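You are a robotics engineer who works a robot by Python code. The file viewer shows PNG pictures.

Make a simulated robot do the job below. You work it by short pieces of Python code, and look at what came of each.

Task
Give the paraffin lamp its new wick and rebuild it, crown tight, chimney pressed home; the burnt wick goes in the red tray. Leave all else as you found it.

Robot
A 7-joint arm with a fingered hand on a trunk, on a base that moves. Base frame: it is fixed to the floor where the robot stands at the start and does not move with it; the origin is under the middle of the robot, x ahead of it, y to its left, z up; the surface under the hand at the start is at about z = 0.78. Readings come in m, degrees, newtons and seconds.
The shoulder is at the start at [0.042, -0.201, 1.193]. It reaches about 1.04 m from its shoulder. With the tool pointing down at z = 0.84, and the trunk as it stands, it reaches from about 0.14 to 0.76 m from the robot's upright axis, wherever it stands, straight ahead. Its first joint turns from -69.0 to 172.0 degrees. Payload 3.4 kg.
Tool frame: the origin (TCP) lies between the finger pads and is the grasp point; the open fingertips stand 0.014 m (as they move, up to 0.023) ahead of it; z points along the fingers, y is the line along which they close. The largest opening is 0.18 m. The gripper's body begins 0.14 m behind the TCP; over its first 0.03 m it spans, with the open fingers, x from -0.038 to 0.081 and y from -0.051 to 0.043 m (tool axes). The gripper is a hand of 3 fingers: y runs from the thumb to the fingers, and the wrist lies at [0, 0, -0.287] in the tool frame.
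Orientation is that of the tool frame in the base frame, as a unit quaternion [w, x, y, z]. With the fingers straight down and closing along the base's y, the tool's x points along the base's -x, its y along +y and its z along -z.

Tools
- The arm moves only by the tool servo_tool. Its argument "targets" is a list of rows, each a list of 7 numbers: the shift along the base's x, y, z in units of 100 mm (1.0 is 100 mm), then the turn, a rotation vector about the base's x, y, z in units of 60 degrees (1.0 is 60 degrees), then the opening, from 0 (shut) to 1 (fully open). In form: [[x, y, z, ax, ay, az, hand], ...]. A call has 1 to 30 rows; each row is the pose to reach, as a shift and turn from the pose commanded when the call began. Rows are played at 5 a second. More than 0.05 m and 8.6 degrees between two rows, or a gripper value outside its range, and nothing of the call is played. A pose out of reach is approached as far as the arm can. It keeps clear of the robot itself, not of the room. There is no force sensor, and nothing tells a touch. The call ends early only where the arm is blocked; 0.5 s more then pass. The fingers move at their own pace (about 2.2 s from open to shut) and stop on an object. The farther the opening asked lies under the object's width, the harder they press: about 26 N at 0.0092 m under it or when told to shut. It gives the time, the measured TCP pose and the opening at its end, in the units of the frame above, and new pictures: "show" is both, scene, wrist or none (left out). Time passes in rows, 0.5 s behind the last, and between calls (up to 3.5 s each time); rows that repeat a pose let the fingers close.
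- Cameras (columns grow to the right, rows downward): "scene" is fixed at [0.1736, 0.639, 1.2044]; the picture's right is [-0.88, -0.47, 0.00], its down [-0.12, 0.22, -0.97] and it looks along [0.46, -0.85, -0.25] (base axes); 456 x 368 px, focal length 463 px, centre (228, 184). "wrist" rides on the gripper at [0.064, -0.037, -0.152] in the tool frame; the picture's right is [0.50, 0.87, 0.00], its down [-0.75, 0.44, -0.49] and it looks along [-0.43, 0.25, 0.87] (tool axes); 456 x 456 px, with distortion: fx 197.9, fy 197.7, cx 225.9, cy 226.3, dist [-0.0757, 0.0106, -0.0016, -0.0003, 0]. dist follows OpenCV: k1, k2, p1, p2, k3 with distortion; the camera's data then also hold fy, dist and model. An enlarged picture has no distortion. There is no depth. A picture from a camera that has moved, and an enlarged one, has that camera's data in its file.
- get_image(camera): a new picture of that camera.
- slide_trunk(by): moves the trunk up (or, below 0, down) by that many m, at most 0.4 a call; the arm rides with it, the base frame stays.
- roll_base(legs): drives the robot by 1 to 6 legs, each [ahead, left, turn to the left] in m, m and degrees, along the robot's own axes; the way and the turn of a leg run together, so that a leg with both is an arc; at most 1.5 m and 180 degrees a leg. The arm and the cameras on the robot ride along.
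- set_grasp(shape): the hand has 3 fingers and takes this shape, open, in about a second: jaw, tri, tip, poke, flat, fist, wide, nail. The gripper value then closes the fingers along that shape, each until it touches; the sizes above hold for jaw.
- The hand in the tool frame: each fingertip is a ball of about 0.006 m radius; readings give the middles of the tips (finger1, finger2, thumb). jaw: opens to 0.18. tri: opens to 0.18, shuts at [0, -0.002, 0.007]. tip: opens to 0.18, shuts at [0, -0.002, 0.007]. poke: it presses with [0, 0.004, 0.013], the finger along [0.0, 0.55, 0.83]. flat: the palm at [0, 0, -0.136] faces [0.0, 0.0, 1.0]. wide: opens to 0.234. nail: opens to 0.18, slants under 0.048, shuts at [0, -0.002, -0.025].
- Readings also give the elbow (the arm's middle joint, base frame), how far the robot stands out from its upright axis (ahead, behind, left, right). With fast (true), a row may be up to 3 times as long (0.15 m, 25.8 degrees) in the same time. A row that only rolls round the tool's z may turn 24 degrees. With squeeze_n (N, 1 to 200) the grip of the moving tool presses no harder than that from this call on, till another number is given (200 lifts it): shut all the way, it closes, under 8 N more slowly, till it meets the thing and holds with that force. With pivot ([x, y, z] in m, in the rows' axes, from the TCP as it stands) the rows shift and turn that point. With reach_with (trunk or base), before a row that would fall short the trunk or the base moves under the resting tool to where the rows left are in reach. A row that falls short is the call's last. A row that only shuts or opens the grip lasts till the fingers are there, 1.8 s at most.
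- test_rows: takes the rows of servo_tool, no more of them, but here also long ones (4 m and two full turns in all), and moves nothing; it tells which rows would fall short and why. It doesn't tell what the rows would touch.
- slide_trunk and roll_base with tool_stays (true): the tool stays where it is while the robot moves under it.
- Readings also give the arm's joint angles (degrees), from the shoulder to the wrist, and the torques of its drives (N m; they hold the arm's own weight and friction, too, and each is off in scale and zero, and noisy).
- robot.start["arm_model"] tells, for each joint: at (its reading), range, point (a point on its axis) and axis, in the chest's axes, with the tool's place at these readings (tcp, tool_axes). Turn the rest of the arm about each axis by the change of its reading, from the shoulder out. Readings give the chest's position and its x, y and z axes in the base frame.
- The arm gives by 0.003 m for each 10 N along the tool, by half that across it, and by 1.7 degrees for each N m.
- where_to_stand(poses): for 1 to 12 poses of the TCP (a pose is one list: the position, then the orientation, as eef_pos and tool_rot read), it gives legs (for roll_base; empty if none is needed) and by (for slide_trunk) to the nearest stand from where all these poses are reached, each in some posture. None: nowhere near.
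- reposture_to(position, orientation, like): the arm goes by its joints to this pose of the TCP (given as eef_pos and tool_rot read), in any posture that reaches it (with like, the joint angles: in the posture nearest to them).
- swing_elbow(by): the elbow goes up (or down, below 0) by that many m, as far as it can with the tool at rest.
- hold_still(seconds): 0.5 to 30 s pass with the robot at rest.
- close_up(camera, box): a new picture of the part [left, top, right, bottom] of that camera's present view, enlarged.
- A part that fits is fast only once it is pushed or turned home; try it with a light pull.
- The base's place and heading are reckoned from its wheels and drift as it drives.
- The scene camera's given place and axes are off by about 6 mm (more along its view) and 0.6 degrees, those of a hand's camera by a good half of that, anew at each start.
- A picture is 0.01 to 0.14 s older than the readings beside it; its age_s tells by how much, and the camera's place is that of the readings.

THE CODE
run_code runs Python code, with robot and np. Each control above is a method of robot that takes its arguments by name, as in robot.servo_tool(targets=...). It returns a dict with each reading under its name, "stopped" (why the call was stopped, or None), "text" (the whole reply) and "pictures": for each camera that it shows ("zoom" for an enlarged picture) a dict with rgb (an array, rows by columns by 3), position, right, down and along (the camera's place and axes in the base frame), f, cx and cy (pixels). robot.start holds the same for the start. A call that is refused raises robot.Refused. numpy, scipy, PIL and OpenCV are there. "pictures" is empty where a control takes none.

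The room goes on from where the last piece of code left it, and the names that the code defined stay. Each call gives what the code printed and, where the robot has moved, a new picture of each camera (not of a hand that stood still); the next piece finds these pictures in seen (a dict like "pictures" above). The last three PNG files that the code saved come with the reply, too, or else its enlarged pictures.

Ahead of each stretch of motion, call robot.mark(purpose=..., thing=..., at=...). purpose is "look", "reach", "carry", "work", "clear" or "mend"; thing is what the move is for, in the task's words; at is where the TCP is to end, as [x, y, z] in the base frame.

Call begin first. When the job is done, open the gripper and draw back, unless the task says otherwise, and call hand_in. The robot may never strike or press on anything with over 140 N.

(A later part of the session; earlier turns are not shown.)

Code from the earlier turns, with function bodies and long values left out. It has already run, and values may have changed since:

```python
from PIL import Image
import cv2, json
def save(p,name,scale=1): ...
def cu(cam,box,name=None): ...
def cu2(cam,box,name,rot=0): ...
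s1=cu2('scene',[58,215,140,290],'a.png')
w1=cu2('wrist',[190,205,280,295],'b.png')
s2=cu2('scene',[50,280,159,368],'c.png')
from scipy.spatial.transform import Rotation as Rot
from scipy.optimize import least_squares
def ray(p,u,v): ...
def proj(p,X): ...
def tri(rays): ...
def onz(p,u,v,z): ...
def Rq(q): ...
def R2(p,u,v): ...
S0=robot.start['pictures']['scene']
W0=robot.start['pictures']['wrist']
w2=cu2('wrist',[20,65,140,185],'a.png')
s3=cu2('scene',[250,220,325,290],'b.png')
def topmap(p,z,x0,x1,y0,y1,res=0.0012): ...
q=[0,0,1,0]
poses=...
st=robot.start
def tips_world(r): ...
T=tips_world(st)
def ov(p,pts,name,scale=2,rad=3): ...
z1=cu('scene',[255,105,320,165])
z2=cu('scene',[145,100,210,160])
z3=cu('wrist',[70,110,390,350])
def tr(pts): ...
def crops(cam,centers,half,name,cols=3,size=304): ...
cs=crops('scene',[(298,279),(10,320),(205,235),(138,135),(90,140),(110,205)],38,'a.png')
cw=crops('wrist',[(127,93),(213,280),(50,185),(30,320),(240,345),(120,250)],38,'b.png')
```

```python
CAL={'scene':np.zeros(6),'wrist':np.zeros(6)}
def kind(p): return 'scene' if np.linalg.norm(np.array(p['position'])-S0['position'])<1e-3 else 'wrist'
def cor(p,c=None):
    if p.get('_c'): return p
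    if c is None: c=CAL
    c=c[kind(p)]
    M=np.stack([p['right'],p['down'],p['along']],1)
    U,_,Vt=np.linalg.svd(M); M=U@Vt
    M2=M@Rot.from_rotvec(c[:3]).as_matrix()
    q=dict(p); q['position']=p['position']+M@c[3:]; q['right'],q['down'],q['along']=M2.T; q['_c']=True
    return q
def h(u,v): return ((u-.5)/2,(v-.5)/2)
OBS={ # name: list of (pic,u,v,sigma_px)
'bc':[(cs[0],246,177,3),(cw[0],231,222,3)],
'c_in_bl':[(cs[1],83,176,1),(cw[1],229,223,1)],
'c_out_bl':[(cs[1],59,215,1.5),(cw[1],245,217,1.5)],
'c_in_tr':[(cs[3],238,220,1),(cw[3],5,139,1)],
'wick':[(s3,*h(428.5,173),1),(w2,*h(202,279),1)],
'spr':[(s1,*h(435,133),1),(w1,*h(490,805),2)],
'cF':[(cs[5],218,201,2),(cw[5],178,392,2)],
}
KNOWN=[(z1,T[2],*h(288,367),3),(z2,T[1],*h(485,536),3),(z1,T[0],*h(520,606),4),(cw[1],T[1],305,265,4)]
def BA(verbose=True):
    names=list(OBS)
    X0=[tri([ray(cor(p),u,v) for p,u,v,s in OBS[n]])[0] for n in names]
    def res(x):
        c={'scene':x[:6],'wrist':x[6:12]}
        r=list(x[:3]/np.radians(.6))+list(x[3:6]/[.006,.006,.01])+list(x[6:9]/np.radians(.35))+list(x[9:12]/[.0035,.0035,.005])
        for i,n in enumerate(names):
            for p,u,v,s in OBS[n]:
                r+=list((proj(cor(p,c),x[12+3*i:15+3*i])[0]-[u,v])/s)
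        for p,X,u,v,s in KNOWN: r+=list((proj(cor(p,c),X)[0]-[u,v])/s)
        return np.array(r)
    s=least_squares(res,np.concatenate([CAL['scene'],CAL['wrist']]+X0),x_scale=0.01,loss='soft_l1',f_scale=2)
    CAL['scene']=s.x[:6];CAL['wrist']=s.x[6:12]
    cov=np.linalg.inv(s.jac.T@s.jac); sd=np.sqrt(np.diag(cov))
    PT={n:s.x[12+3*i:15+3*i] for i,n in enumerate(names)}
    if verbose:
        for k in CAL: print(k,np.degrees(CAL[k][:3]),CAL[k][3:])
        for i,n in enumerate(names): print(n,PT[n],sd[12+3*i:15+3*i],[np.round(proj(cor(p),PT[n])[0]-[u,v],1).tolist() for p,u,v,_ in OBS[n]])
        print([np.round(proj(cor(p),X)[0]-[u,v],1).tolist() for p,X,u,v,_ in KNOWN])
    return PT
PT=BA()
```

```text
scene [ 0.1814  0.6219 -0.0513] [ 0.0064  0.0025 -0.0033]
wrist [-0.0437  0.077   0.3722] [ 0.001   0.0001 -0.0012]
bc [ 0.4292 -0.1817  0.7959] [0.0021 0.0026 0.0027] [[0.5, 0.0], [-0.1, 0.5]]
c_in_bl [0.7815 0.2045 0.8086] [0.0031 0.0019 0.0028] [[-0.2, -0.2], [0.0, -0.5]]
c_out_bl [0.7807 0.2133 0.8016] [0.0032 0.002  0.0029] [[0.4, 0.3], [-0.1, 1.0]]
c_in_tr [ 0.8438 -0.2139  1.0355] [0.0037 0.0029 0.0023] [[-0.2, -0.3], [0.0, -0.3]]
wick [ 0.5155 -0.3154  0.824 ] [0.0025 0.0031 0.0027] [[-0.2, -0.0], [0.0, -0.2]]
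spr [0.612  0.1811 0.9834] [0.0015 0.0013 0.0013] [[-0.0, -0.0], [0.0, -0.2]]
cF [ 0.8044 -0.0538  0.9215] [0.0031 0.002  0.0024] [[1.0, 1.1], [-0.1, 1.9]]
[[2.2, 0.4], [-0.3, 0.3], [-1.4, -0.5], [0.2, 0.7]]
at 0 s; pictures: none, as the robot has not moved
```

```python
AX=np.array([0.612,0.1811])
def rz(p,u,v,ax=None):
    ax=AX if ax is None else ax
    o,d=ray(cor(p),u,v); t=((ax-o[:2])@d[:2])/(d[:2]@d[:2]); X=o+t*d
    e=X[:2]-ax; s=np.sign(e@cor(p)['right'][:2])
    return round(float(s*np.linalg.norm(e)),4),round(float(X[2]),4)
print('chim top',rz(cs[4],587-456,527-368),rz(cs[4],784-456,521-368),'inner',rz(cs[4],603-456,527-368),rz(cs[4],768-456,521-368))
for n,pp in {'head top':[(323,145),(546,121)],'head bot':[(328,218),(550,195)],'cone top':[(329,288),(560,260)],'cone in':[(349,285),(540,262)],'gal top':[(222,308),(661,262)],'gal low':[(243,445),(661,405)],'neck':[(291,548),(632,510)],'crown bot':[(298,635),(633,600)],'chim low':[(272,262),(620,232)],'bulge':[(172,92),(681,48)],'tube':[(392,262),(492,250)]}.items():
    print(n,[rz(s1,*h(*q)) for q in pp])
print('font',rz(s2,*h(87,150)),rz(s2,*h(758,100)),'foot',rz(s2,*h(117,600)),rz(s2,*h(788,505)))
wk=PT['wick'][:2]
print('wick',[rz(s3,*h(*q),ax=wk) for q in [(373,173),(485,174),(390,173),(467,174),(368,352),(477,354)]])
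zc=cu2('scene',[30,125,160,290],'a.png')
print({k:v for k,v in zc.items() if k in('f','cx','cy')})
print('tray',[onz(cor(cs[2]),u-912,v,0.805) for u,v in [(1031,122),(1228,129),(1246,197),(1030,190)]])
print('tray',[onz(cor(cw[2]),u-912,v,0.805) for u,v in [(1001,164),(1208,155),(1083,341)]])
```

```text
chim top (-0.0208, 1.1146) (0.0211, 1.1143) inner (-0.0175, 1.1144) (0.0177, 1.1144)
head top [(-0.0153, 0.9832), (0.0154, 0.9838)]
head bot [(-0.0154, 0.9722), (0.0153, 0.9726)]
cone top [(-0.0159, 0.9617), (0.0161, 0.9625)]
cone in [(-0.0132, 0.9618), (0.0133, 0.9625)]
gal top [(-0.0306, 0.9607), (0.0303, 0.9611)]
gal low [(-0.0293, 0.9396), (0.0291, 0.9388)]
neck [(-0.0239, 0.9228), (0.0241, 0.9227)]
crown bot [(-0.0239, 0.9091), (0.0235, 0.9084)]
chim low [(-0.0234, 0.9666), (0.0248, 0.9661)]
bulge [(-0.0348, 0.9935), (0.0348, 0.9935)]
tube [(-0.0071, 0.9646), (0.0068, 0.9649)]
font (-0.0559, 0.8874) (0.0559, 0.8806) foot (-0.0578, 0.8021) (0.0579, 0.7998)
wick [(-0.012, 0.8234), (0.0124, 0.8245), (-0.0083, 0.8236), (0.0085, 0.8243), (-0.0119, 0.7812), (0.0122, 0.7821)]
{'f': 1032.3, 'cx': 508.5, 'cy': 131.6}
tray [array([ 0.7893, -0.3242,  0.805 ]), array([ 0.7095, -0.3565,  0.805 ]), array([ 0.6636, -0.2876,  0.805 ]), array([ 0.7446, -0.2533,  0.805 ])]
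tray [array([ 0.7093, -0.3539,  0.805 ]), array([ 0.6584, -0.2728,  0.805 ]), array([ 0.788 , -0.3159,  0.805 ])]
at 0 s; pictures: a.png
```

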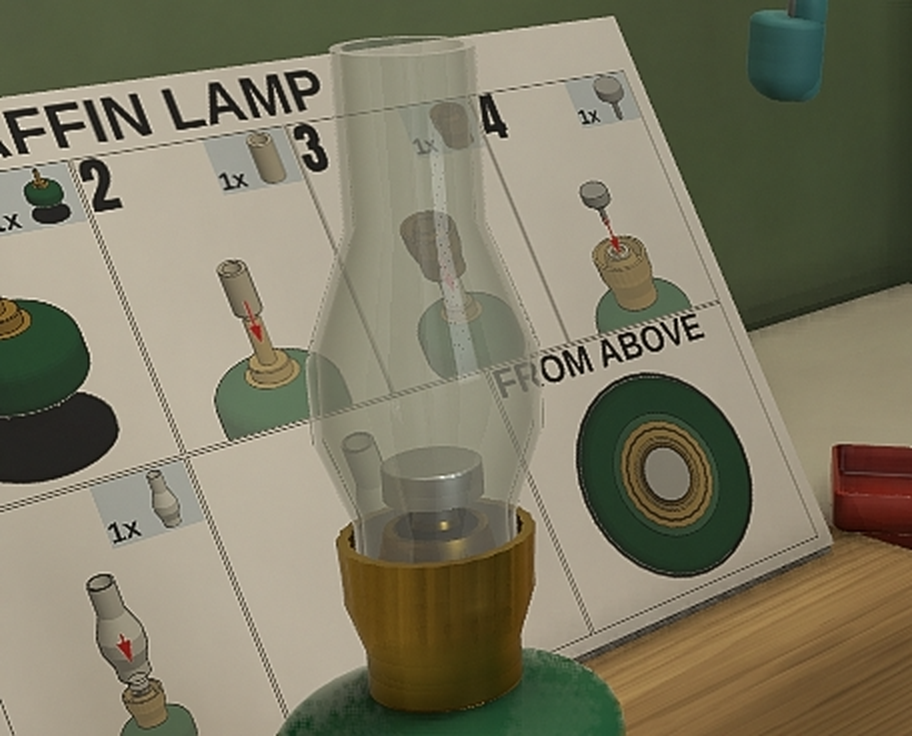

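```python
R0=Rq([0,0,1,0])
CMD={'p':np.array(st['eef_pos'],float),'yaw':0.0,'g':1.0}
LAST={'r':st}
def yawof(r):
    d=(Rq(r['tool_rot'])*R0.inv()); x=d.apply([1,0,0]); return np.degrees(np.arctan2(x[1],x[0]))
def circ(r):
    t=tips_world(r); A=np.c_[2*t[:,:2],np.ones(3)]; b=(t[:,:2]**2).sum(1); s=np.linalg.solve(A,b)
    return s[:2],np.sqrt(s[2]+s[0]**2+s[1]**2)-0.006,t[:,2]
def rep(r):
    LAST['r']=r
    zt=Rq(r['tool_rot']).apply([0,0,1])
    print('t',r['time'],'stop',r['stopped'],'pos',r['eef_pos'],'cmd',CMD['p'],'yaw %.1f/%.1f'%(yawof(r),CMD['yaw']),'tilt',np.round(np.degrees(zt[:2]),2),'w',r['gripper_width'])
    print(' tips',r['fingertips'],'circle',circ(r))
    print(' q',r['joint angles'],'tau',r['joint torques'],'chest',r['chest position'],'base',r['robot x, y, heading'])
def plan(wps,ease=True):
    # wps: (pos or None, yaw or None, opening or None, rows)
    cur=np.r_[CMD['p'],CMD['yaw'],CMD['g']]; out=[]
    for p,y,g,n in wps:
        t=cur.copy()
        if p is not None: t[:3]=p
        if y is not None: t[3]=y
        if g is not None: t[4]=g
        for i in range(1,n+1):
            s=i/n
            if ease: s=0.5*s+0.5*(3*s*s-2*s**3)
            out.append(cur+(t-cur)*s)
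        cur=t
    return np.array(out)
def smooth(P,k=1):
    P=np.vstack([np.r_[CMD['p'],CMD['yaw'],CMD['g']],P])
    for _ in range(k): P[1:-1,:4]=0.25*P[:-2,:4]+0.5*P[1:-1,:4]+0.25*P[2:,:4]
    return P[1:]
def torows(P): return [[*((q[:3]-CMD['p'])*10),0,0,(q[3]-CMD['yaw'])/60,float(np.clip(q[4],0,1))] for q in P]
def play(P,**kw):
    for i in range(0,len(P),30):
        Q=P[i:i+30]
        r=robot.servo_tool(targets=[[float(x) for x in row] for row in torows(Q)],**kw)
        CMD['p']=Q[-1,:3].copy();CMD['yaw']=float(Q[-1,3]);CMD['g']=float(Q[-1,4])
        rep(r)
        if r['stopped']: print(r['text']); break
    return r
def go(wps,sm=0,ease=True,**kw):
    P=plan(wps,ease)
    if sm: P=smooth(P,sm)
    return play(P,**kw)
robot.mark(purpose='reach',thing='chimney',at=[0.612,0.181,1.09])
r=robot.slide_trunk(by=0.07); CMD['p']=np.array(r['eef_pos'],float); rep(r)
r=go([([0.612,0.181,1.145],30,0.5,8)])
```

```text
t 1.6 stop None pos [0.4419, 0.051, 1.1755] cmd [0.4419 0.051  1.1755] yaw 0.0/0.0 tilt [-0.23  0.  ] w 0.1798
 tips [[0.0832, 0.0482, 0.0072], [-0.0829, 0.0488, 0.0065], [0.0001, -0.0964, 0.0067]] circle (array([0.4419, 0.0509]), np.float64(0.0902510817091839), array([1.1686, 1.1687, 1.1688]))
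 q [107.1, 17.4, -80.1, 90.3, -74.6, 104.1, 166.1] tau [20.88, 0.09, 8.69, -1.13, 0.84, -0.01, 0.09] chest [0.0114, -0.0026, 1.2623] base [-0.0009, -0.001, 0.2]
t 4.8 stop None pos [0.609, 0.1832, 1.145] cmd [0.612 0.181 1.145] yaw 29.9/30.0 tilt [-0.11 -0.03] w 0.0896
 tips [[0.0446, 0.0261, 0.0068], [-0.0445, 0.0263, 0.006], [-0.0005, -0.051, 0.0066]] circle (array([0.6088, 0.1836]), np.float64(0.04545552113930716), array([1.1383, 1.1389, 1.1384]))
 q [107.2, -12.7, -91.7, 31.1, -77.6, 100.4, 104.7] tau [24.15, 3.42, 5.4, -0.96, 0.81, 0.0, 0.11] chest [0.0117, -0.0016, 1.2656] base [-0.0008, -0.001, 0.2]
at 5 s; pictures: scene, wrist
```

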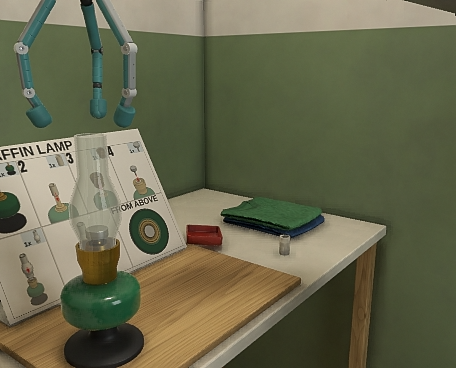

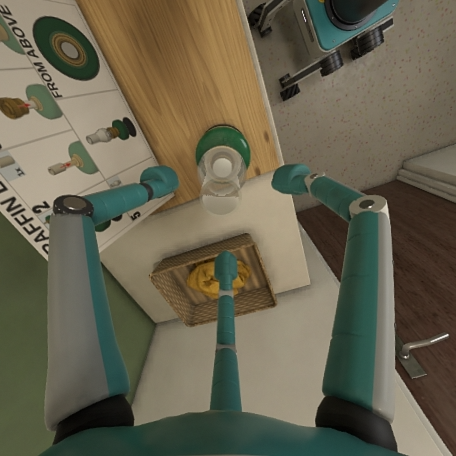

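```python
r=robot.get_image(camera='wrist'); print(r.keys()); 
try: rep(r)
except Exception as e: print(e)
wa=cu2('wrist',[178,118,268,222],'a.png')
cw2=crops('wrist',[(170,200),(75,60),(60,85),(250,180),(100,20),(40,200)],38,'b.png')
z4=cu('scene',[15,75,150,160]); T2=tips_world(LAST['r']); ov(cor(z4),T2,'c.png')
```

```text
dict_keys(['stopped', 'text', 'taken', 'pictures'])
'tool_rot'
Traceback (most recent call last):
  File "code11", line 7, in <module>
    z4=cu('scene',[15,75,150,160]); T2=tips_world(LAST['r']); ov(cor(z4),T2,'c.png')
                                       ~~~~~~~~~~^^^^^^^^^^^
  File "code6", line 4, in tips_world
    R=Rq(r['tool_rot']); return np.array(r['eef_pos'])+R.apply(np.array(r['fingertips']))
         ~^^^^^^^^^^^^
KeyError: 'tool_rot'
at 5 s; pictures: a.png, b.png
```

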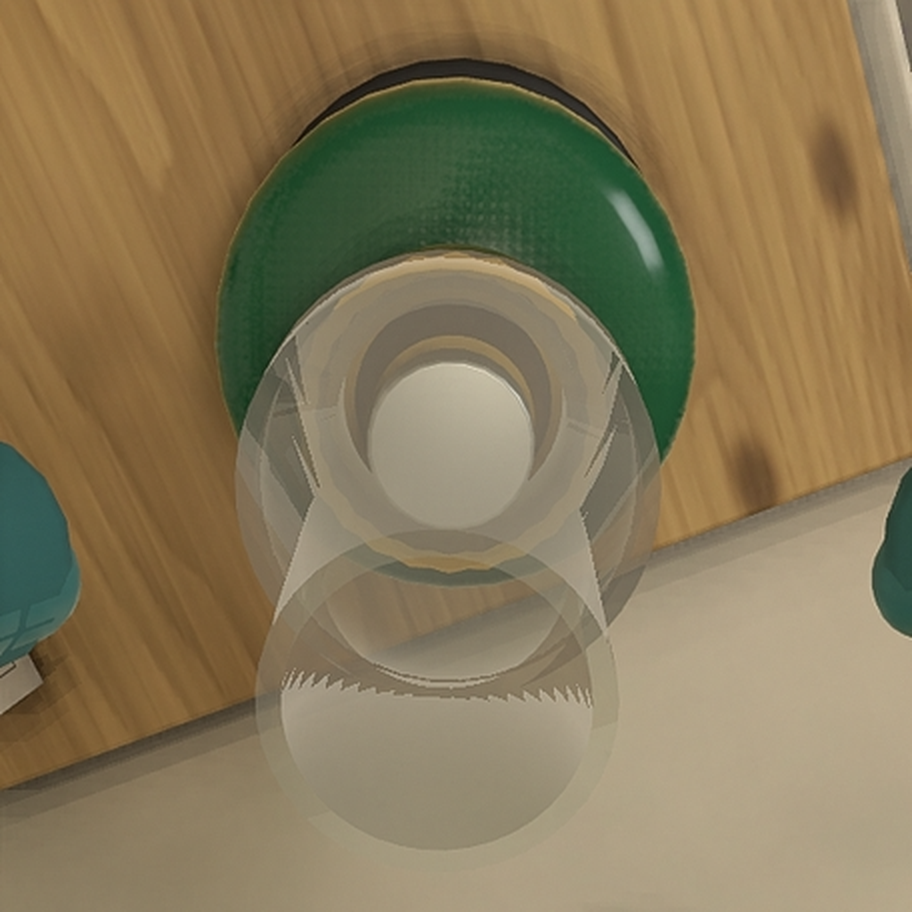

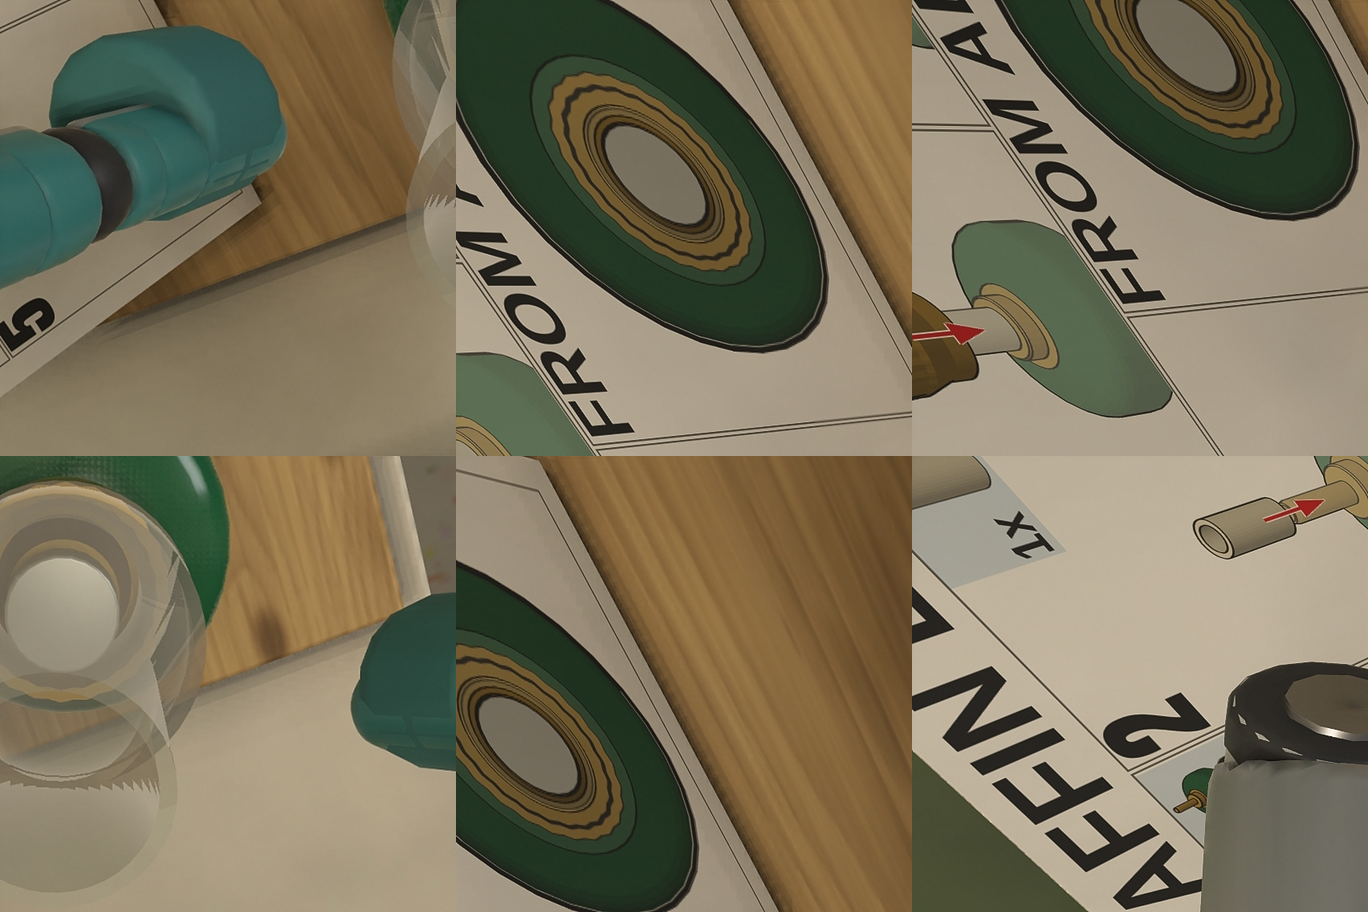

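```python
r1={'eef_pos':[0.609,0.1832,1.145],'tool_rot':list(np.roll((Rot.from_euler('z',29.9,degrees=True)*R0).as_quat(),1)),'fingertips':[[0.0446,0.0261,0.0068],[-0.0445,0.0263,0.006],[-0.0005,-0.051,0.0066]]}
# camera mount in the tool frame, to read the tool pose from any wrist picture
Rs=Rq(st['tool_rot']); Mw=np.stack([W0['right'],W0['down'],W0['along']],1)
MC=Rs.inv().as_matrix()@Mw; PC=Rs.inv().apply(W0['position']-np.array(st['eef_pos']))
def toolof(p):
    M=np.stack([p['right'],p['down'],p['along']],1); R=Rot.from_matrix(M@MC.T); return p['position']-R.apply(PC),R
print(toolof(wa)[0],(toolof(wa)[1]*R0.inv()).as_rotvec(degrees=True))
OBS['spr'].append((wa,*h(450.5,447),1))
OBS['chim']=[(wa,*h(436,704),1),(cs[4],229.5,156,1)]
OBS['c_in_bl'].append((cw2[0],242,190,1.5));OBS['c_out_bl'].append((cw2[0],261,202,1.5));OBS['cF'].append((cw2[2],216,316,2))
OBS['c_in_br']=[(cw2[4],83,35,1),(cs[2],97,246,1)]
PT=BA()
z4=cu('scene',[15,75,150,160]); T2=tips_world(r1); ov(cor(z4),T2,'c.png')
```

```text
[0.6089 0.183  1.1441] [ 0.0113  0.1573 30.0328]
scene [ 0.2527  0.6904 -0.0952] [0.0059 0.003  0.0008]
wrist [ 0.1087 -0.0384  0.4425] [0.0014 0.0014 0.0001]
bc [ 0.429  -0.1806  0.7982] [0.0018 0.0022 0.002 ] [[0.4, 0.0], [-0.1, 0.4]]
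c_in_bl [0.7799 0.2025 0.8097] [0.0019 0.0013 0.0019] [[0.1, -0.1], [-0.4, -0.6], [0.3, 1.7]]
c_out_bl [0.7787 0.2116 0.8031] [0.002  0.0013 0.0019] [[0.4, 0.4], [0.5, 1.0], [-0.4, -0.1]]
c_in_tr [ 0.8409 -0.2125  1.0362] [0.0028 0.0018 0.0015] [[-0.2, -0.3], [0.0, -0.3]]
wick [ 0.5147 -0.3137  0.8262] [0.0022 0.0025 0.0016] [[-0.1, -0.0], [0.0, -0.2]]
spr [0.6113 0.1799 0.9838] [0.001  0.0007 0.0009] [[-0.7, -0.2], [0.0, -0.8], [0.2, -0.7]]
cF [ 0.8019 -0.0538  0.9226] [0.0022 0.0016 0.0016] [[1.5, 1.0], [-0.2, 1.6], [-0.1, 0.5]]
chim [0.6116 0.1797 1.1139] [0.0008 0.0007 0.0006] [[-0.1, 0.3], [0.3, 0.1]]
c_in_br [ 0.7129 -0.1911  0.81  ] [0.0022 0.0022 0.0018] [[0.1, -0.1], [-0.2, 0.0]]
[[2.9, 0.6], [-2.7, -0.1], [1.1, -0.4], [0.7, -0.1]]
at 5 s; pictures: c.png
```

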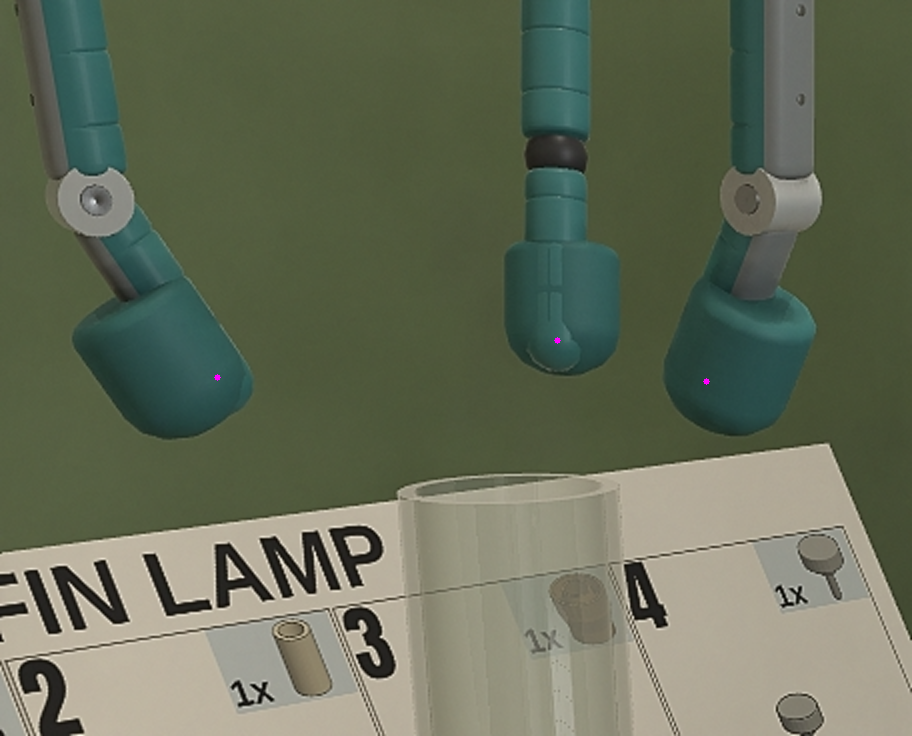

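```python
AX=np.array([0.6114,0.1798])
CMD['p']=np.array([0.6089,0.183,1.1445])
def at(z,xy=None): 
    xy=AX if xy is None else xy
    return [xy[0],xy[1],z]
r=go([(at(1.092),None,0.31,5)])
```

```text
t 6.4 stop None pos [0.6118, 0.1803, 1.0928] cmd [0.6114 0.1798 1.092 ] yaw 29.9/30.0 tilt [-0.11 -0.03] w 0.0552
 tips [[0.029, 0.0167, 0.0065], [-0.0288, 0.0167, 0.0068], [-0.0006, -0.0342, 0.0074]] circle (array([0.612 , 0.1798]), np.float64(0.027656547654831803), array([1.0864, 1.086 , 1.0854]))
 q [103.1, -10.3, -93.0, 36.6, -79.1, 96.2, 107.2] tau [23.47, 2.25, 5.97, -0.76, 0.78, -0.11, 0.03] chest [0.0118, -0.0016, 1.2656] base [-0.0008, -0.001, 0.2]
at 6 s; pictures: scene, wrist
```

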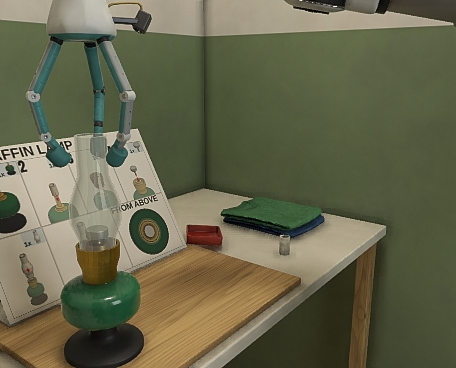

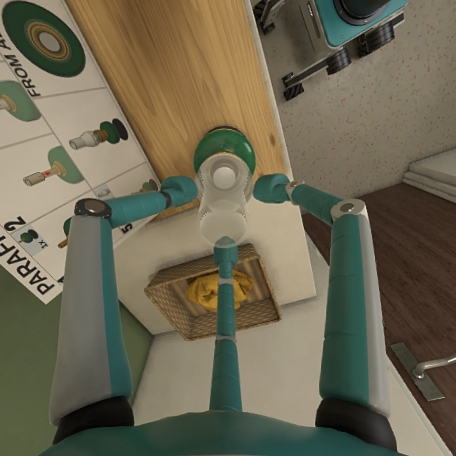

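```python
REF_top=cu('scene',[52,110,128,171.3]); REF_mid=cu('scene',[60,222,136,283.3]); REF_foot=cu('scene',[60,306,148,368])
r=go([(None,None,0.0,1)],squeeze_n=20)
print(r['text'])
wb=cu2('wrist',[160,120,290,270],'a.png')
sb=cu2('scene',[35,110,145,200],'b.png')
```

```text
t 7.9 stop None pos [0.6108, 0.1798, 1.0913] cmd [0.6114 0.1798 1.092 ] yaw 29.9/30.0 tilt [-0.11 -0.03] w 0.0379
 tips [[0.0198, 0.012, 0.0078], [-0.0205, 0.0123, 0.0074], [0.0005, -0.0244, 0.0071]] circle (array([0.6115, 0.1795]), np.float64(0.017836560423298446), array([1.0835, 1.0839, 1.0842]))
 q [103.1, -10.2, -93.0, 36.8, -79.2, 96.1, 107.2] tau [24.01, 1.51, 6.05, -0.35, 1.07, -0.05, 0.03] chest [0.012, -0.0019, 1.2656] base [-0.0008, -0.001, 0.2]
time: 7.9
eef_pos: [0.6108, 0.1798, 1.0913]
tool_rot: [-0.001, -0.258, 0.966, 0.0]
gripper_width: 0.0379
shape: jaw
fingertips: [[0.0198, 0.012, 0.0078], [-0.0205, 0.0123, 0.0074], [0.0005, -0.0244, 0.0071]]
joint angles: [103.1, -10.2, -93.0, 36.8, -79.2, 96.1, 107.2]
joint torques: [24.01, 1.51, 6.05, -0.35, 1.07, -0.05, 0.03]
elbow: [0.393, -0.1004, 1.3359]
joints allow a turn about the tool's z of: [60.0, -270.0]
trunk travel left (down, up): [-0.37, 0.172]
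robot x, y, heading: [-0.0008, -0.001, 0.2]
stands out: [0.711, 0.255, 0.247, 0.271]
chest position: [0.012, -0.0019, 1.2656]
chest axes: [[0.9996, 0.0, -0.0295], [0.0, 1.0, 0.0011], [0.0295, -0.0011, 0.9996]]
at 8 s; pictures: scene, wrist, a.png, b.png
```

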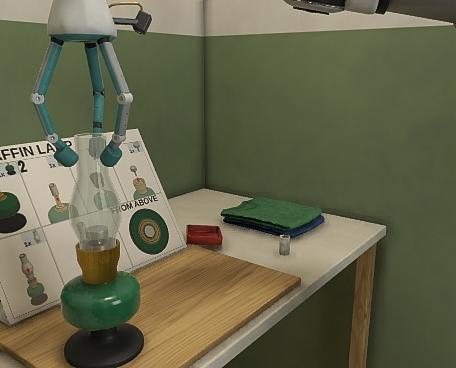

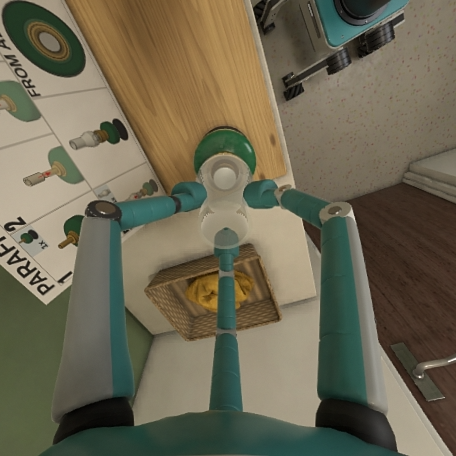

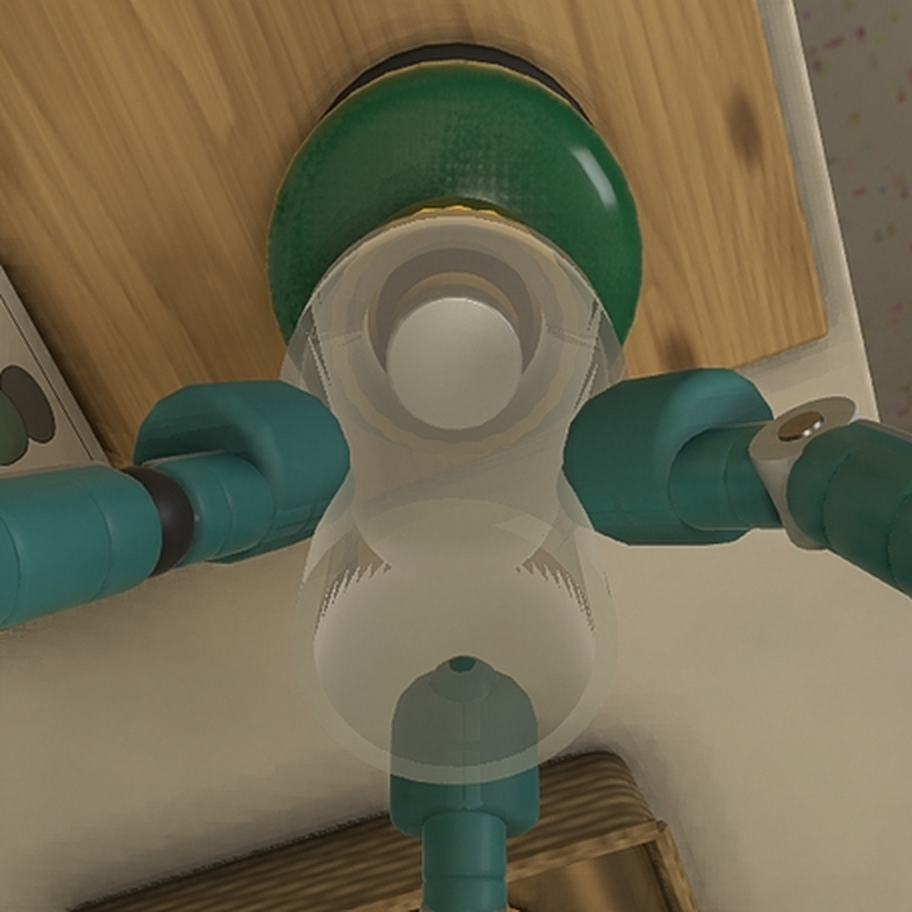

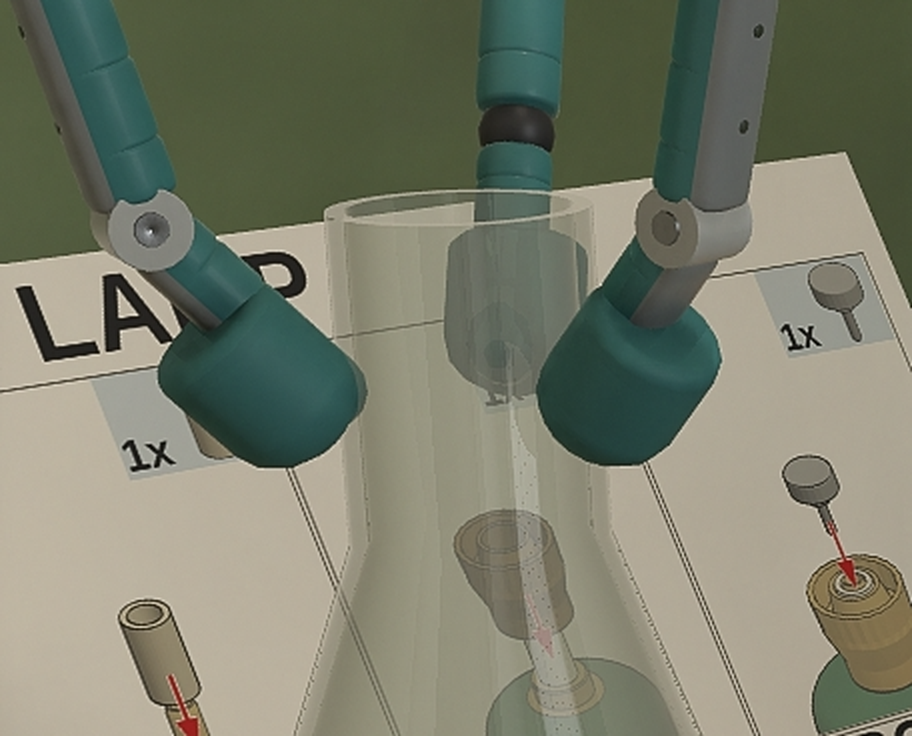

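```python
robot.mark(purpose='work',thing='chimney',at=at(1.155))
r=go([(at(1.104),None,None,5)])
def side(ps,name,scale=1):
    im=np.hstack([p['rgb'] if isinstance(p,dict) else p for p in ps]); im=Image.fromarray(im)
    if scale!=1: im=im.resize((int(im.width*scale),int(im.height*scale)),Image.LANCZOS)
    im.save(name)
B_top=[52,110,128,171.3];B_mid=[60,222,136,283.3];B_foot=[60,306,148,368]
def cmp3(name):
    n=[cu('scene',b) for b in (B_top,B_mid,B_foot)]
    Image.fromarray(np.vstack([np.hstack([p['rgb'] for p in (REF_top,REF_mid,REF_foot)]),np.hstack([p['rgb'] for p in n])])).save(name); return n
n=cmp3('a.png')
```

```text
t 9.3 stop None pos [0.6117, 0.1813, 1.1049] cmd [0.6114 0.1798 1.104 ] yaw 29.9/30.0 tilt [-0.11 -0.03] w 0.0372
 tips [[0.0194, 0.0133, 0.0065], [-0.0205, 0.0123, 0.0074], [0.0004, -0.0243, 0.006]] circle (array([0.6121, 0.1811]), np.float64(0.017921272265572545), array([1.0984, 1.0975, 1.0989]))
 q [104.0, -10.7, -92.7, 35.6, -78.8, 97.1, 106.7] tau [25.1, 1.67, 6.06, -1.03, 0.9, 0.0, -0.07] chest [0.0119, -0.0016, 1.2656] base [-0.0008, -0.001, 0.2]
at 9 s; pictures: scene, wrist, a.png
```

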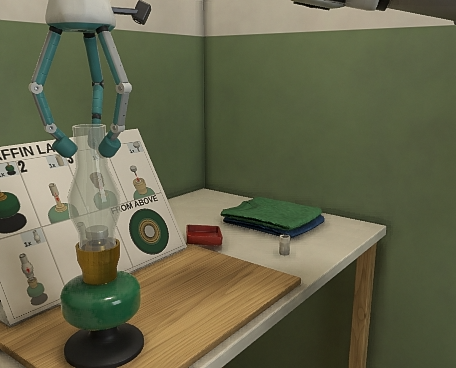

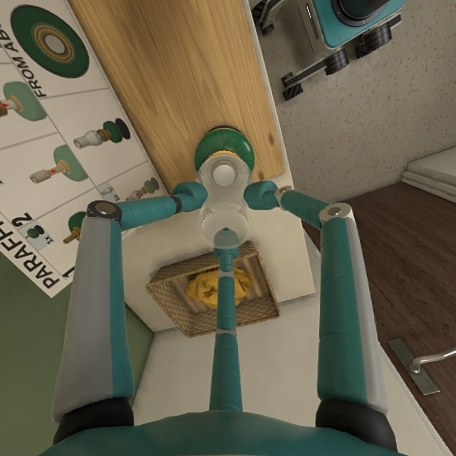

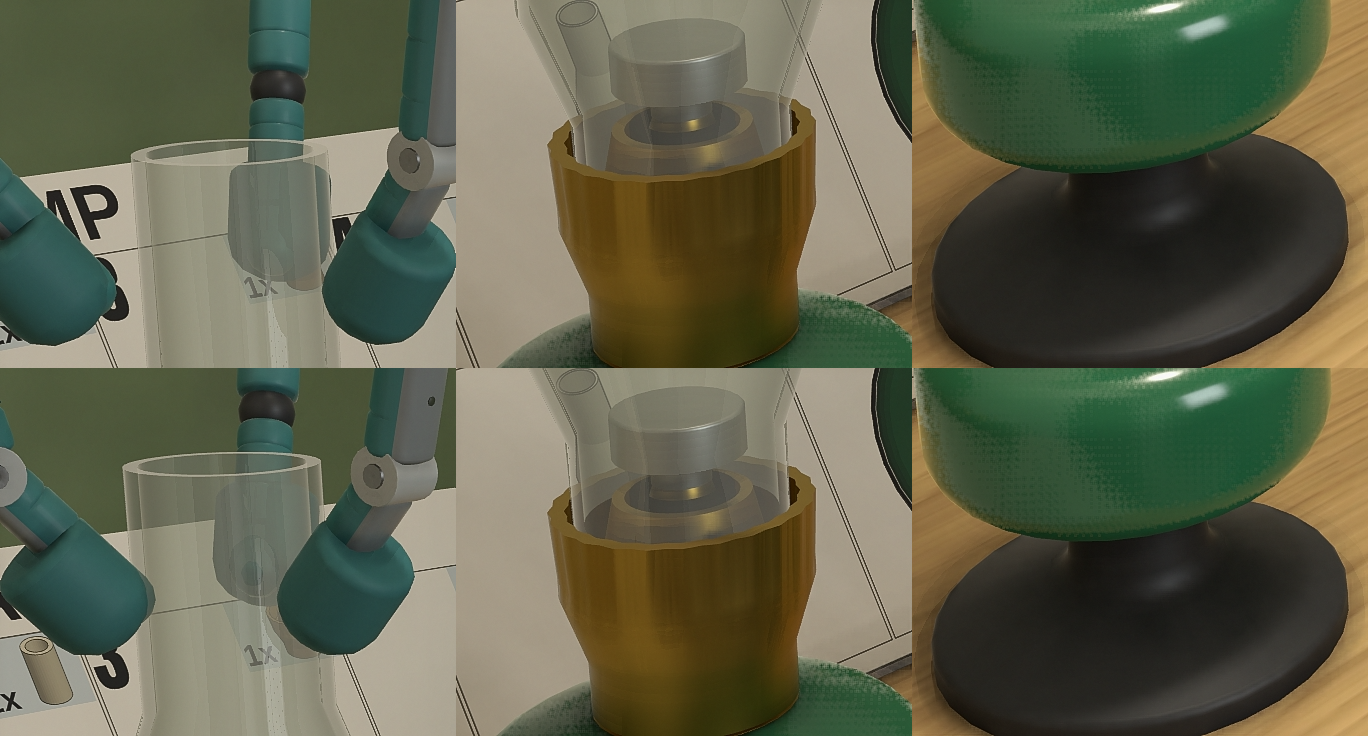

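```python
CH=np.array([0.665,0.02])
robot.mark(purpose='carry',thing='chimney',at=at(0.947,CH))
P=plan([(at(1.165),None,None,6),(at(1.165,AX+0.12*(CH-AX)),None,None,1),(at(1.15,AX+0.65*(CH-AX)),None,None,4),(at(1.07,CH),None,None,4),(at(0.99,CH),None,None,4)],ease=False)
P=smooth(P,1)
print(P[:,:3])
r=play(P)
sa=cu2('scene',[95,200,205,330],'a.png')
wc=cu2('wrist',[160,120,290,270],'b.png')
```

```text
[[0.6114 0.1798 1.1142]
 [0.6114 0.1798 1.1243]
 [0.6114 0.1798 1.1345]
 [0.6114 0.1798 1.1447]
 [0.6114 0.1798 1.1548]
 [0.613  0.175  1.1625]
 [0.618  0.1601 1.1641]
 [0.6249 0.1395 1.1612]
 [0.632  0.1183 1.1575]
 [0.6391 0.0971 1.1538]
 [0.6456 0.0777 1.1459]
 [0.6509 0.0619 1.13  ]
 [0.6556 0.048  1.11  ]
 [0.6603 0.034  1.09  ]
 [0.6638 0.0235 1.07  ]
 [0.665  0.02   1.05  ]
 [0.665  0.02   1.03  ]
 [0.665  0.02   1.01  ]
 [0.665  0.02   0.99  ]]
t 13.6 stop None pos [0.6649, 0.0185, 0.9923] cmd [0.665 0.02  0.99 ] yaw 29.9/30.0 tilt [-0.11 -0.03] w 0.0374
 tips [[0.0195, 0.0125, 0.0072], [-0.0202, 0.0129, 0.0071], [0.0005, -0.0229, 0.0056]] circle (array([0.6651, 0.0191]), np.float64(0.01734206708695983), array([0.9851, 0.9852, 0.9867]))
 q [95.3, 9.5, -95.6, 49.7, -84.0, 88.8, 100.0] tau [26.11, -0.89, 7.47, -0.46, 0.78, -0.11, 0.08] chest [0.0132, -0.0026, 1.2655] base [-0.0008, -0.001, 0.2]
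at 14 s; pictures: scene, wrist, a.png, b.png
```

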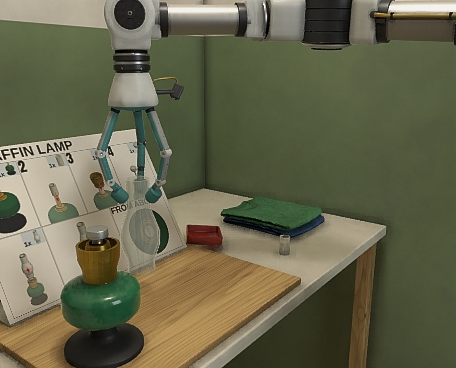

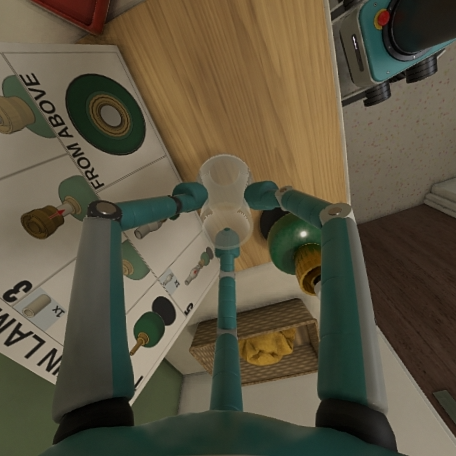

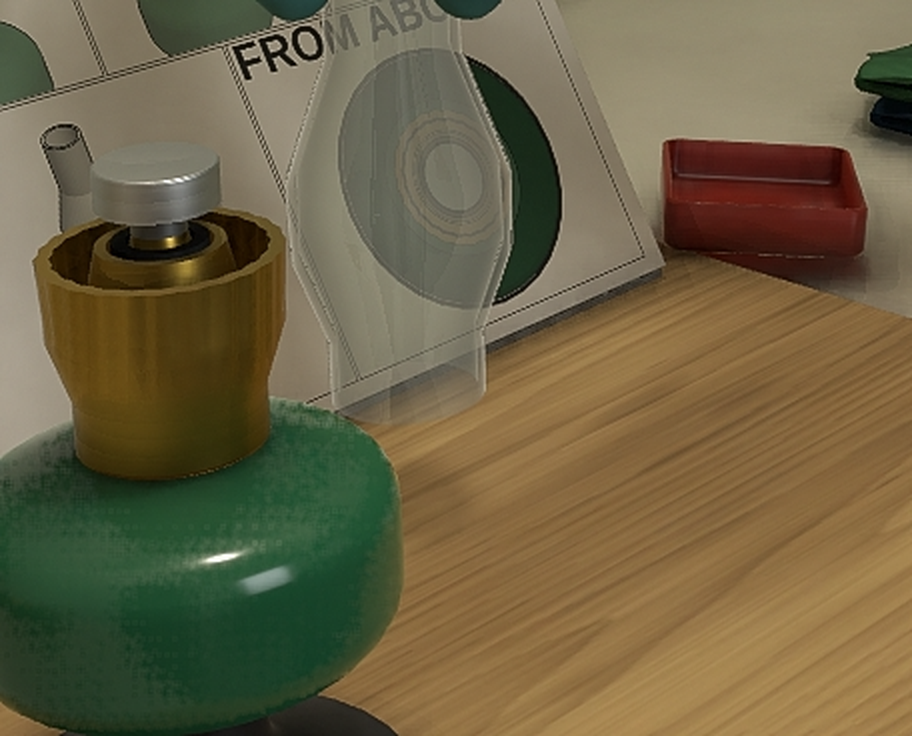

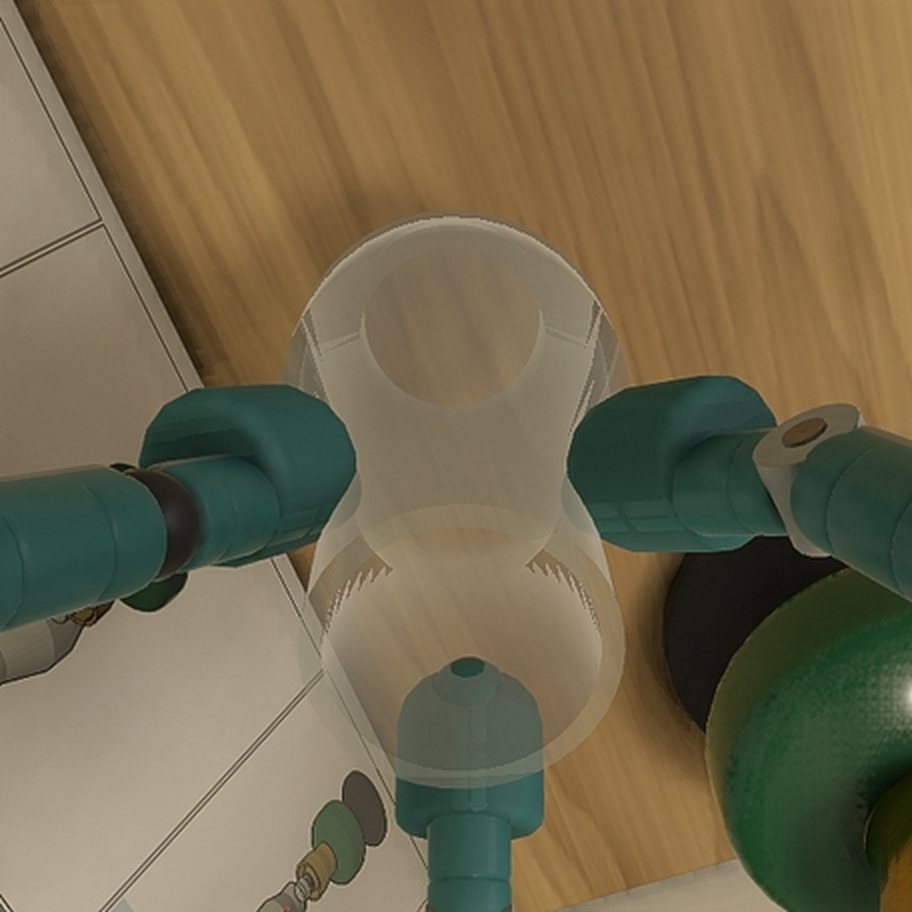

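```python
def now():
    p=robot.get_image(camera='wrist')['pictures']['wrist']; P,R=toolof(p)
    print('TCP',P,'rot',(R*(Rot.from_euler('z',CMD['yaw'],degrees=True)*R0).inv()).as_rotvec(degrees=True),'cmd',CMD['p']); return P,R
Pn,Rn=now()
print([rz(sa,*h(*q),ax=Pn[:2]) for q in [(333,402),(486,386)]])
print(tri([R2(cor(sa),409.5,394),R2(cor(wc),451,322)]))
# board height by plane sweep between views
def gray(p): return cv2.cvtColor(p['rgb'],cv2.COLOR_RGB2GRAY).astype(np.float32)
def patch(p,z,x0,x1,y0,y1,res=0.0005):
    xs=np.arange(x1,x0,-res); ys=np.arange(y1,y0,-res); X,Y=np.meshgrid(xs,ys,indexing='ij')
    uv=proj(cor(p),np.stack([X.ravel(),Y.ravel(),np.full(X.size,z)],1)).astype(np.float32)
    g=cv2.remap(gray(p),uv[:,0].reshape(X.shape),uv[:,1].reshape(X.shape),cv2.INTER_CUBIC)
    g=cv2.GaussianBlur(g,(0,0),1.5)-cv2.GaussianBlur(g,(0,0),8); return (g-g.mean())/g.std()
sB=cu('scene',[150,240,300,361]); wB=cu('wrist',[170,20,330,180])
for box in [(0.58,0.66,-0.12,-0.05),(0.53,0.60,-0.08,0.0)]:
    sc=[(round(z,4),round(float((patch(sB,z,*box)*patch(wB,z,*box)).mean()),2)) for z in np.arange(0.790,0.804,0.001)]
    print(sc)
cw3=crops('wrist',[(110,45),(60,30),(330,215)],38,'b.png')
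```

```text
TCP [0.6665 0.0195 0.9919] rot [-0.0874  0.195  -0.0731] cmd [0.665 0.02  0.99 ]
[(-0.0227, 0.845), (0.0256, 0.8465)]
(array([0.6666, 0.0191, 0.8456]), [0.001212969797929436, 0.0012129697979295288])
[(np.float64(0.79), 0.03), (np.float64(0.791), -0.12), (np.float64(0.792), -0.12), (np.float64(0.793), 0.02), (np.float64(0.794), -0.16), (np.float64(0.795), -0.41), (np.float64(0.796), 0.01), (np.float64(0.797), 0.85), (np.float64(0.798), 0.74), (np.float64(0.799), -0.12), (np.float64(0.8), -0.37), (np.float64(0.801), -0.11), (np.float64(0.802), -0.05), (np.float64(0.803), -0.18), (np.float64(0.804), -0.11)]
[(np.float64(0.79), 0.03), (np.float64(0.791), -0.08), (np.float64(0.792), -0.26), (np.float64(0.793), -0.16), (np.float64(0.794), -0.1), (np.float64(0.795), -0.13), (np.float64(0.796), 0.31), (np.float64(0.797), 0.93), (np.float64(0.798), 0.6), (np.float64(0.799), -0.12), (np.float64(0.8), -0.23), (np.float64(0.801), -0.13), (np.float64(0.802), -0.29), (np.float64(0.803), -0.16), (np.float64(0.804), 0.14)]
at 14 s; pictures: b.png
```

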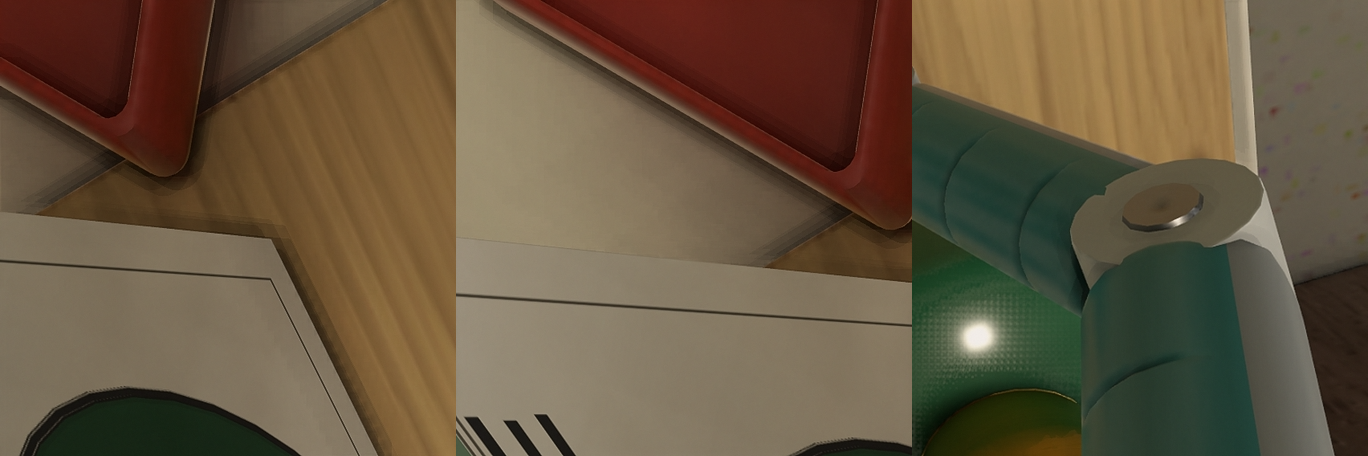

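```python
r=play(smooth(plan([(at(0.952,CH),None,None,3),(at(0.9415,CH),None,None,3)],ease=False)))
Pn,Rn=now()
sa=cu2('scene',[105,235,181,296.3],'a.png')
print([rz(sa,*h(*q),ax=Pn[:2]) for q in [(456,368)]])
```

```text
t 15.0 stop None pos [0.6664, 0.0203, 0.9442] cmd [0.665  0.02   0.9415] yaw 29.9/30.0 tilt [-0.11 -0.03] w 0.0374
 tips [[0.0192, 0.0132, 0.0066], [-0.0202, 0.0129, 0.0071], [0.0005, -0.0229, 0.0056]] circle (array([0.6665, 0.0209]), np.float64(0.017379103669364335), array([0.9376, 0.9371, 0.9386]))
 q [91.7, 9.2, -96.8, 49.3, -85.5, 85.0, 99.9] tau [23.62, -1.73, 6.31, -0.26, 0.6, -0.21, 0.01] chest [0.013, -0.0035, 1.2651] base [-0.0008, -0.001, 0.2]
TCP [0.6664 0.0178 0.9439] rot [ 0.008   0.2815 -0.1741] cmd [0.665  0.02   0.9415]
[(0.0028, 0.8523)]
at 15 s; pictures: scene, wrist, a.png
```

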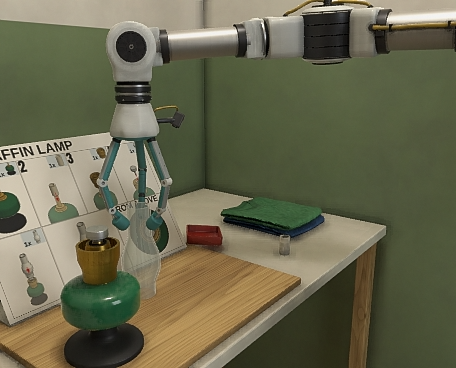

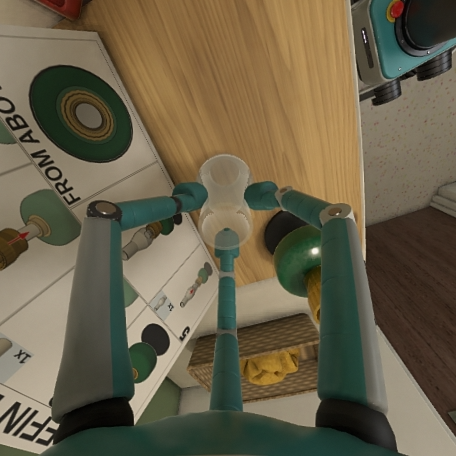

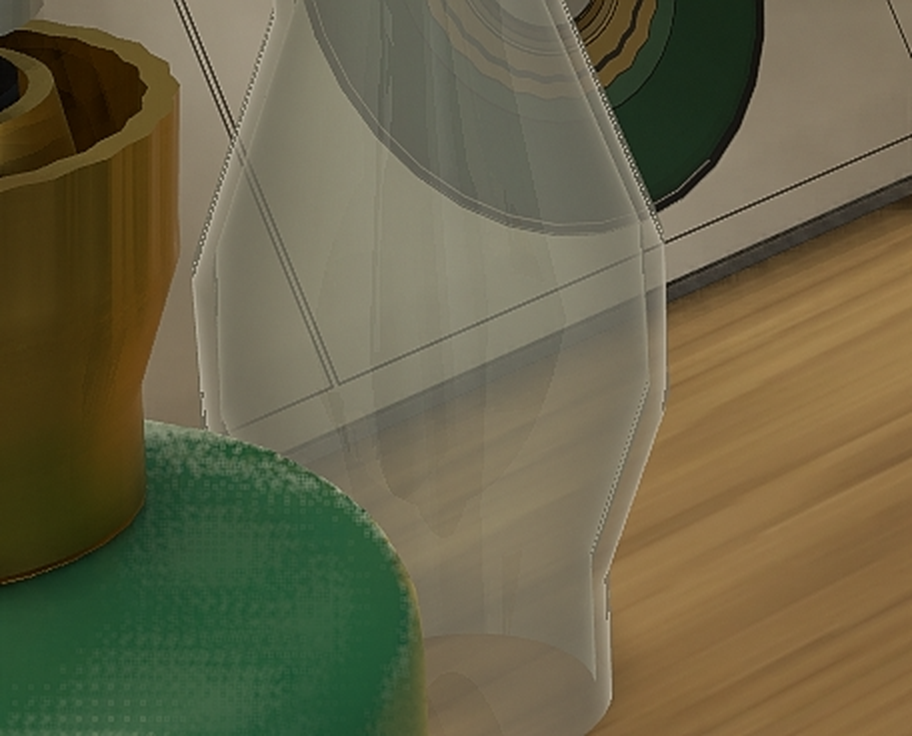

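```python
print(rz(sa,*h(611,697),ax=np.array([0.6665,0.019])))
robot.mark(purpose='clear',thing='chimney',at=at(1.02,CH))
r=go([(None,None,0.33,1)])
P=plan([(at(1.01,CH),None,None,3)],ease=False); 
robot.mark(purpose='reach',thing='flame spreader',at=at(0.985))
P=plan([(at(1.005,CH),None,None,3),(at(1.03,CH+0.1*(AX-CH)),None,None,1),(at(1.03,AX+0.06*(CH-AX)),None,0.28,4),(at(1.018),None,None,1),(at(0.987),None,None,4)],ease=False)
r=play(smooth(P))
Pn,Rn=now()
sa=cu2('scene',[50,205,145,281.6],'a.png')
wc=cu2('wrist',[180,160,270,250],'b.png')
```

```text
(0.0249, 0.7965)
t 16.4 stop None pos [0.6662, 0.0189, 0.9409] cmd [0.665  0.02   0.9415] yaw 29.9/30.0 tilt [-0.11 -0.03] w 0.0594
 tips [[0.0312, 0.018, 0.0072], [-0.0304, 0.0182, 0.0074], [-0.0009, -0.0362, 0.0072]] circle (array([0.6661, 0.0184]), np.float64(0.0298924437534326), array([0.9338, 0.9335, 0.9337]))
 q [91.5, 9.2, -96.8, 49.4, -85.6, 84.9, 99.9] tau [26.04, -0.41, 7.1, -0.02, 0.78, -0.04, -0.02] chest [0.0132, -0.0034, 1.265] base [-0.0008, -0.001, 0.2]
t 19.5 stop None pos [0.6114, 0.1806, 0.988] cmd [0.6114 0.1798 0.987 ] yaw 29.9/30.0 tilt [-0.11 -0.03] w 0.0504
 tips [[0.0276, 0.0157, 0.0065], [-0.0286, 0.0158, 0.0075], [-0.0001, -0.0312, 0.0064]] circle (array([0.6115, 0.1814]), np.float64(0.025884487137574116), array([0.9816, 0.9805, 0.9816]))
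 q [94.6, -8.5, -95.2, 41.4, -83.7, 88.6, 109.7] tau [24.04, 0.33, 6.23, -0.24, 0.68, -0.14, -0.01] chest [0.0132, -0.0003, 1.2648] base [-0.0008, -0.001, 0.2]
TCP [0.6105 0.1791 0.9872] rot [-0.0222  0.1224 -0.1874] cmd [0.6114 0.1798 0.987 ]
at 19 s; pictures: scene, wrist, a.png, b.png
```

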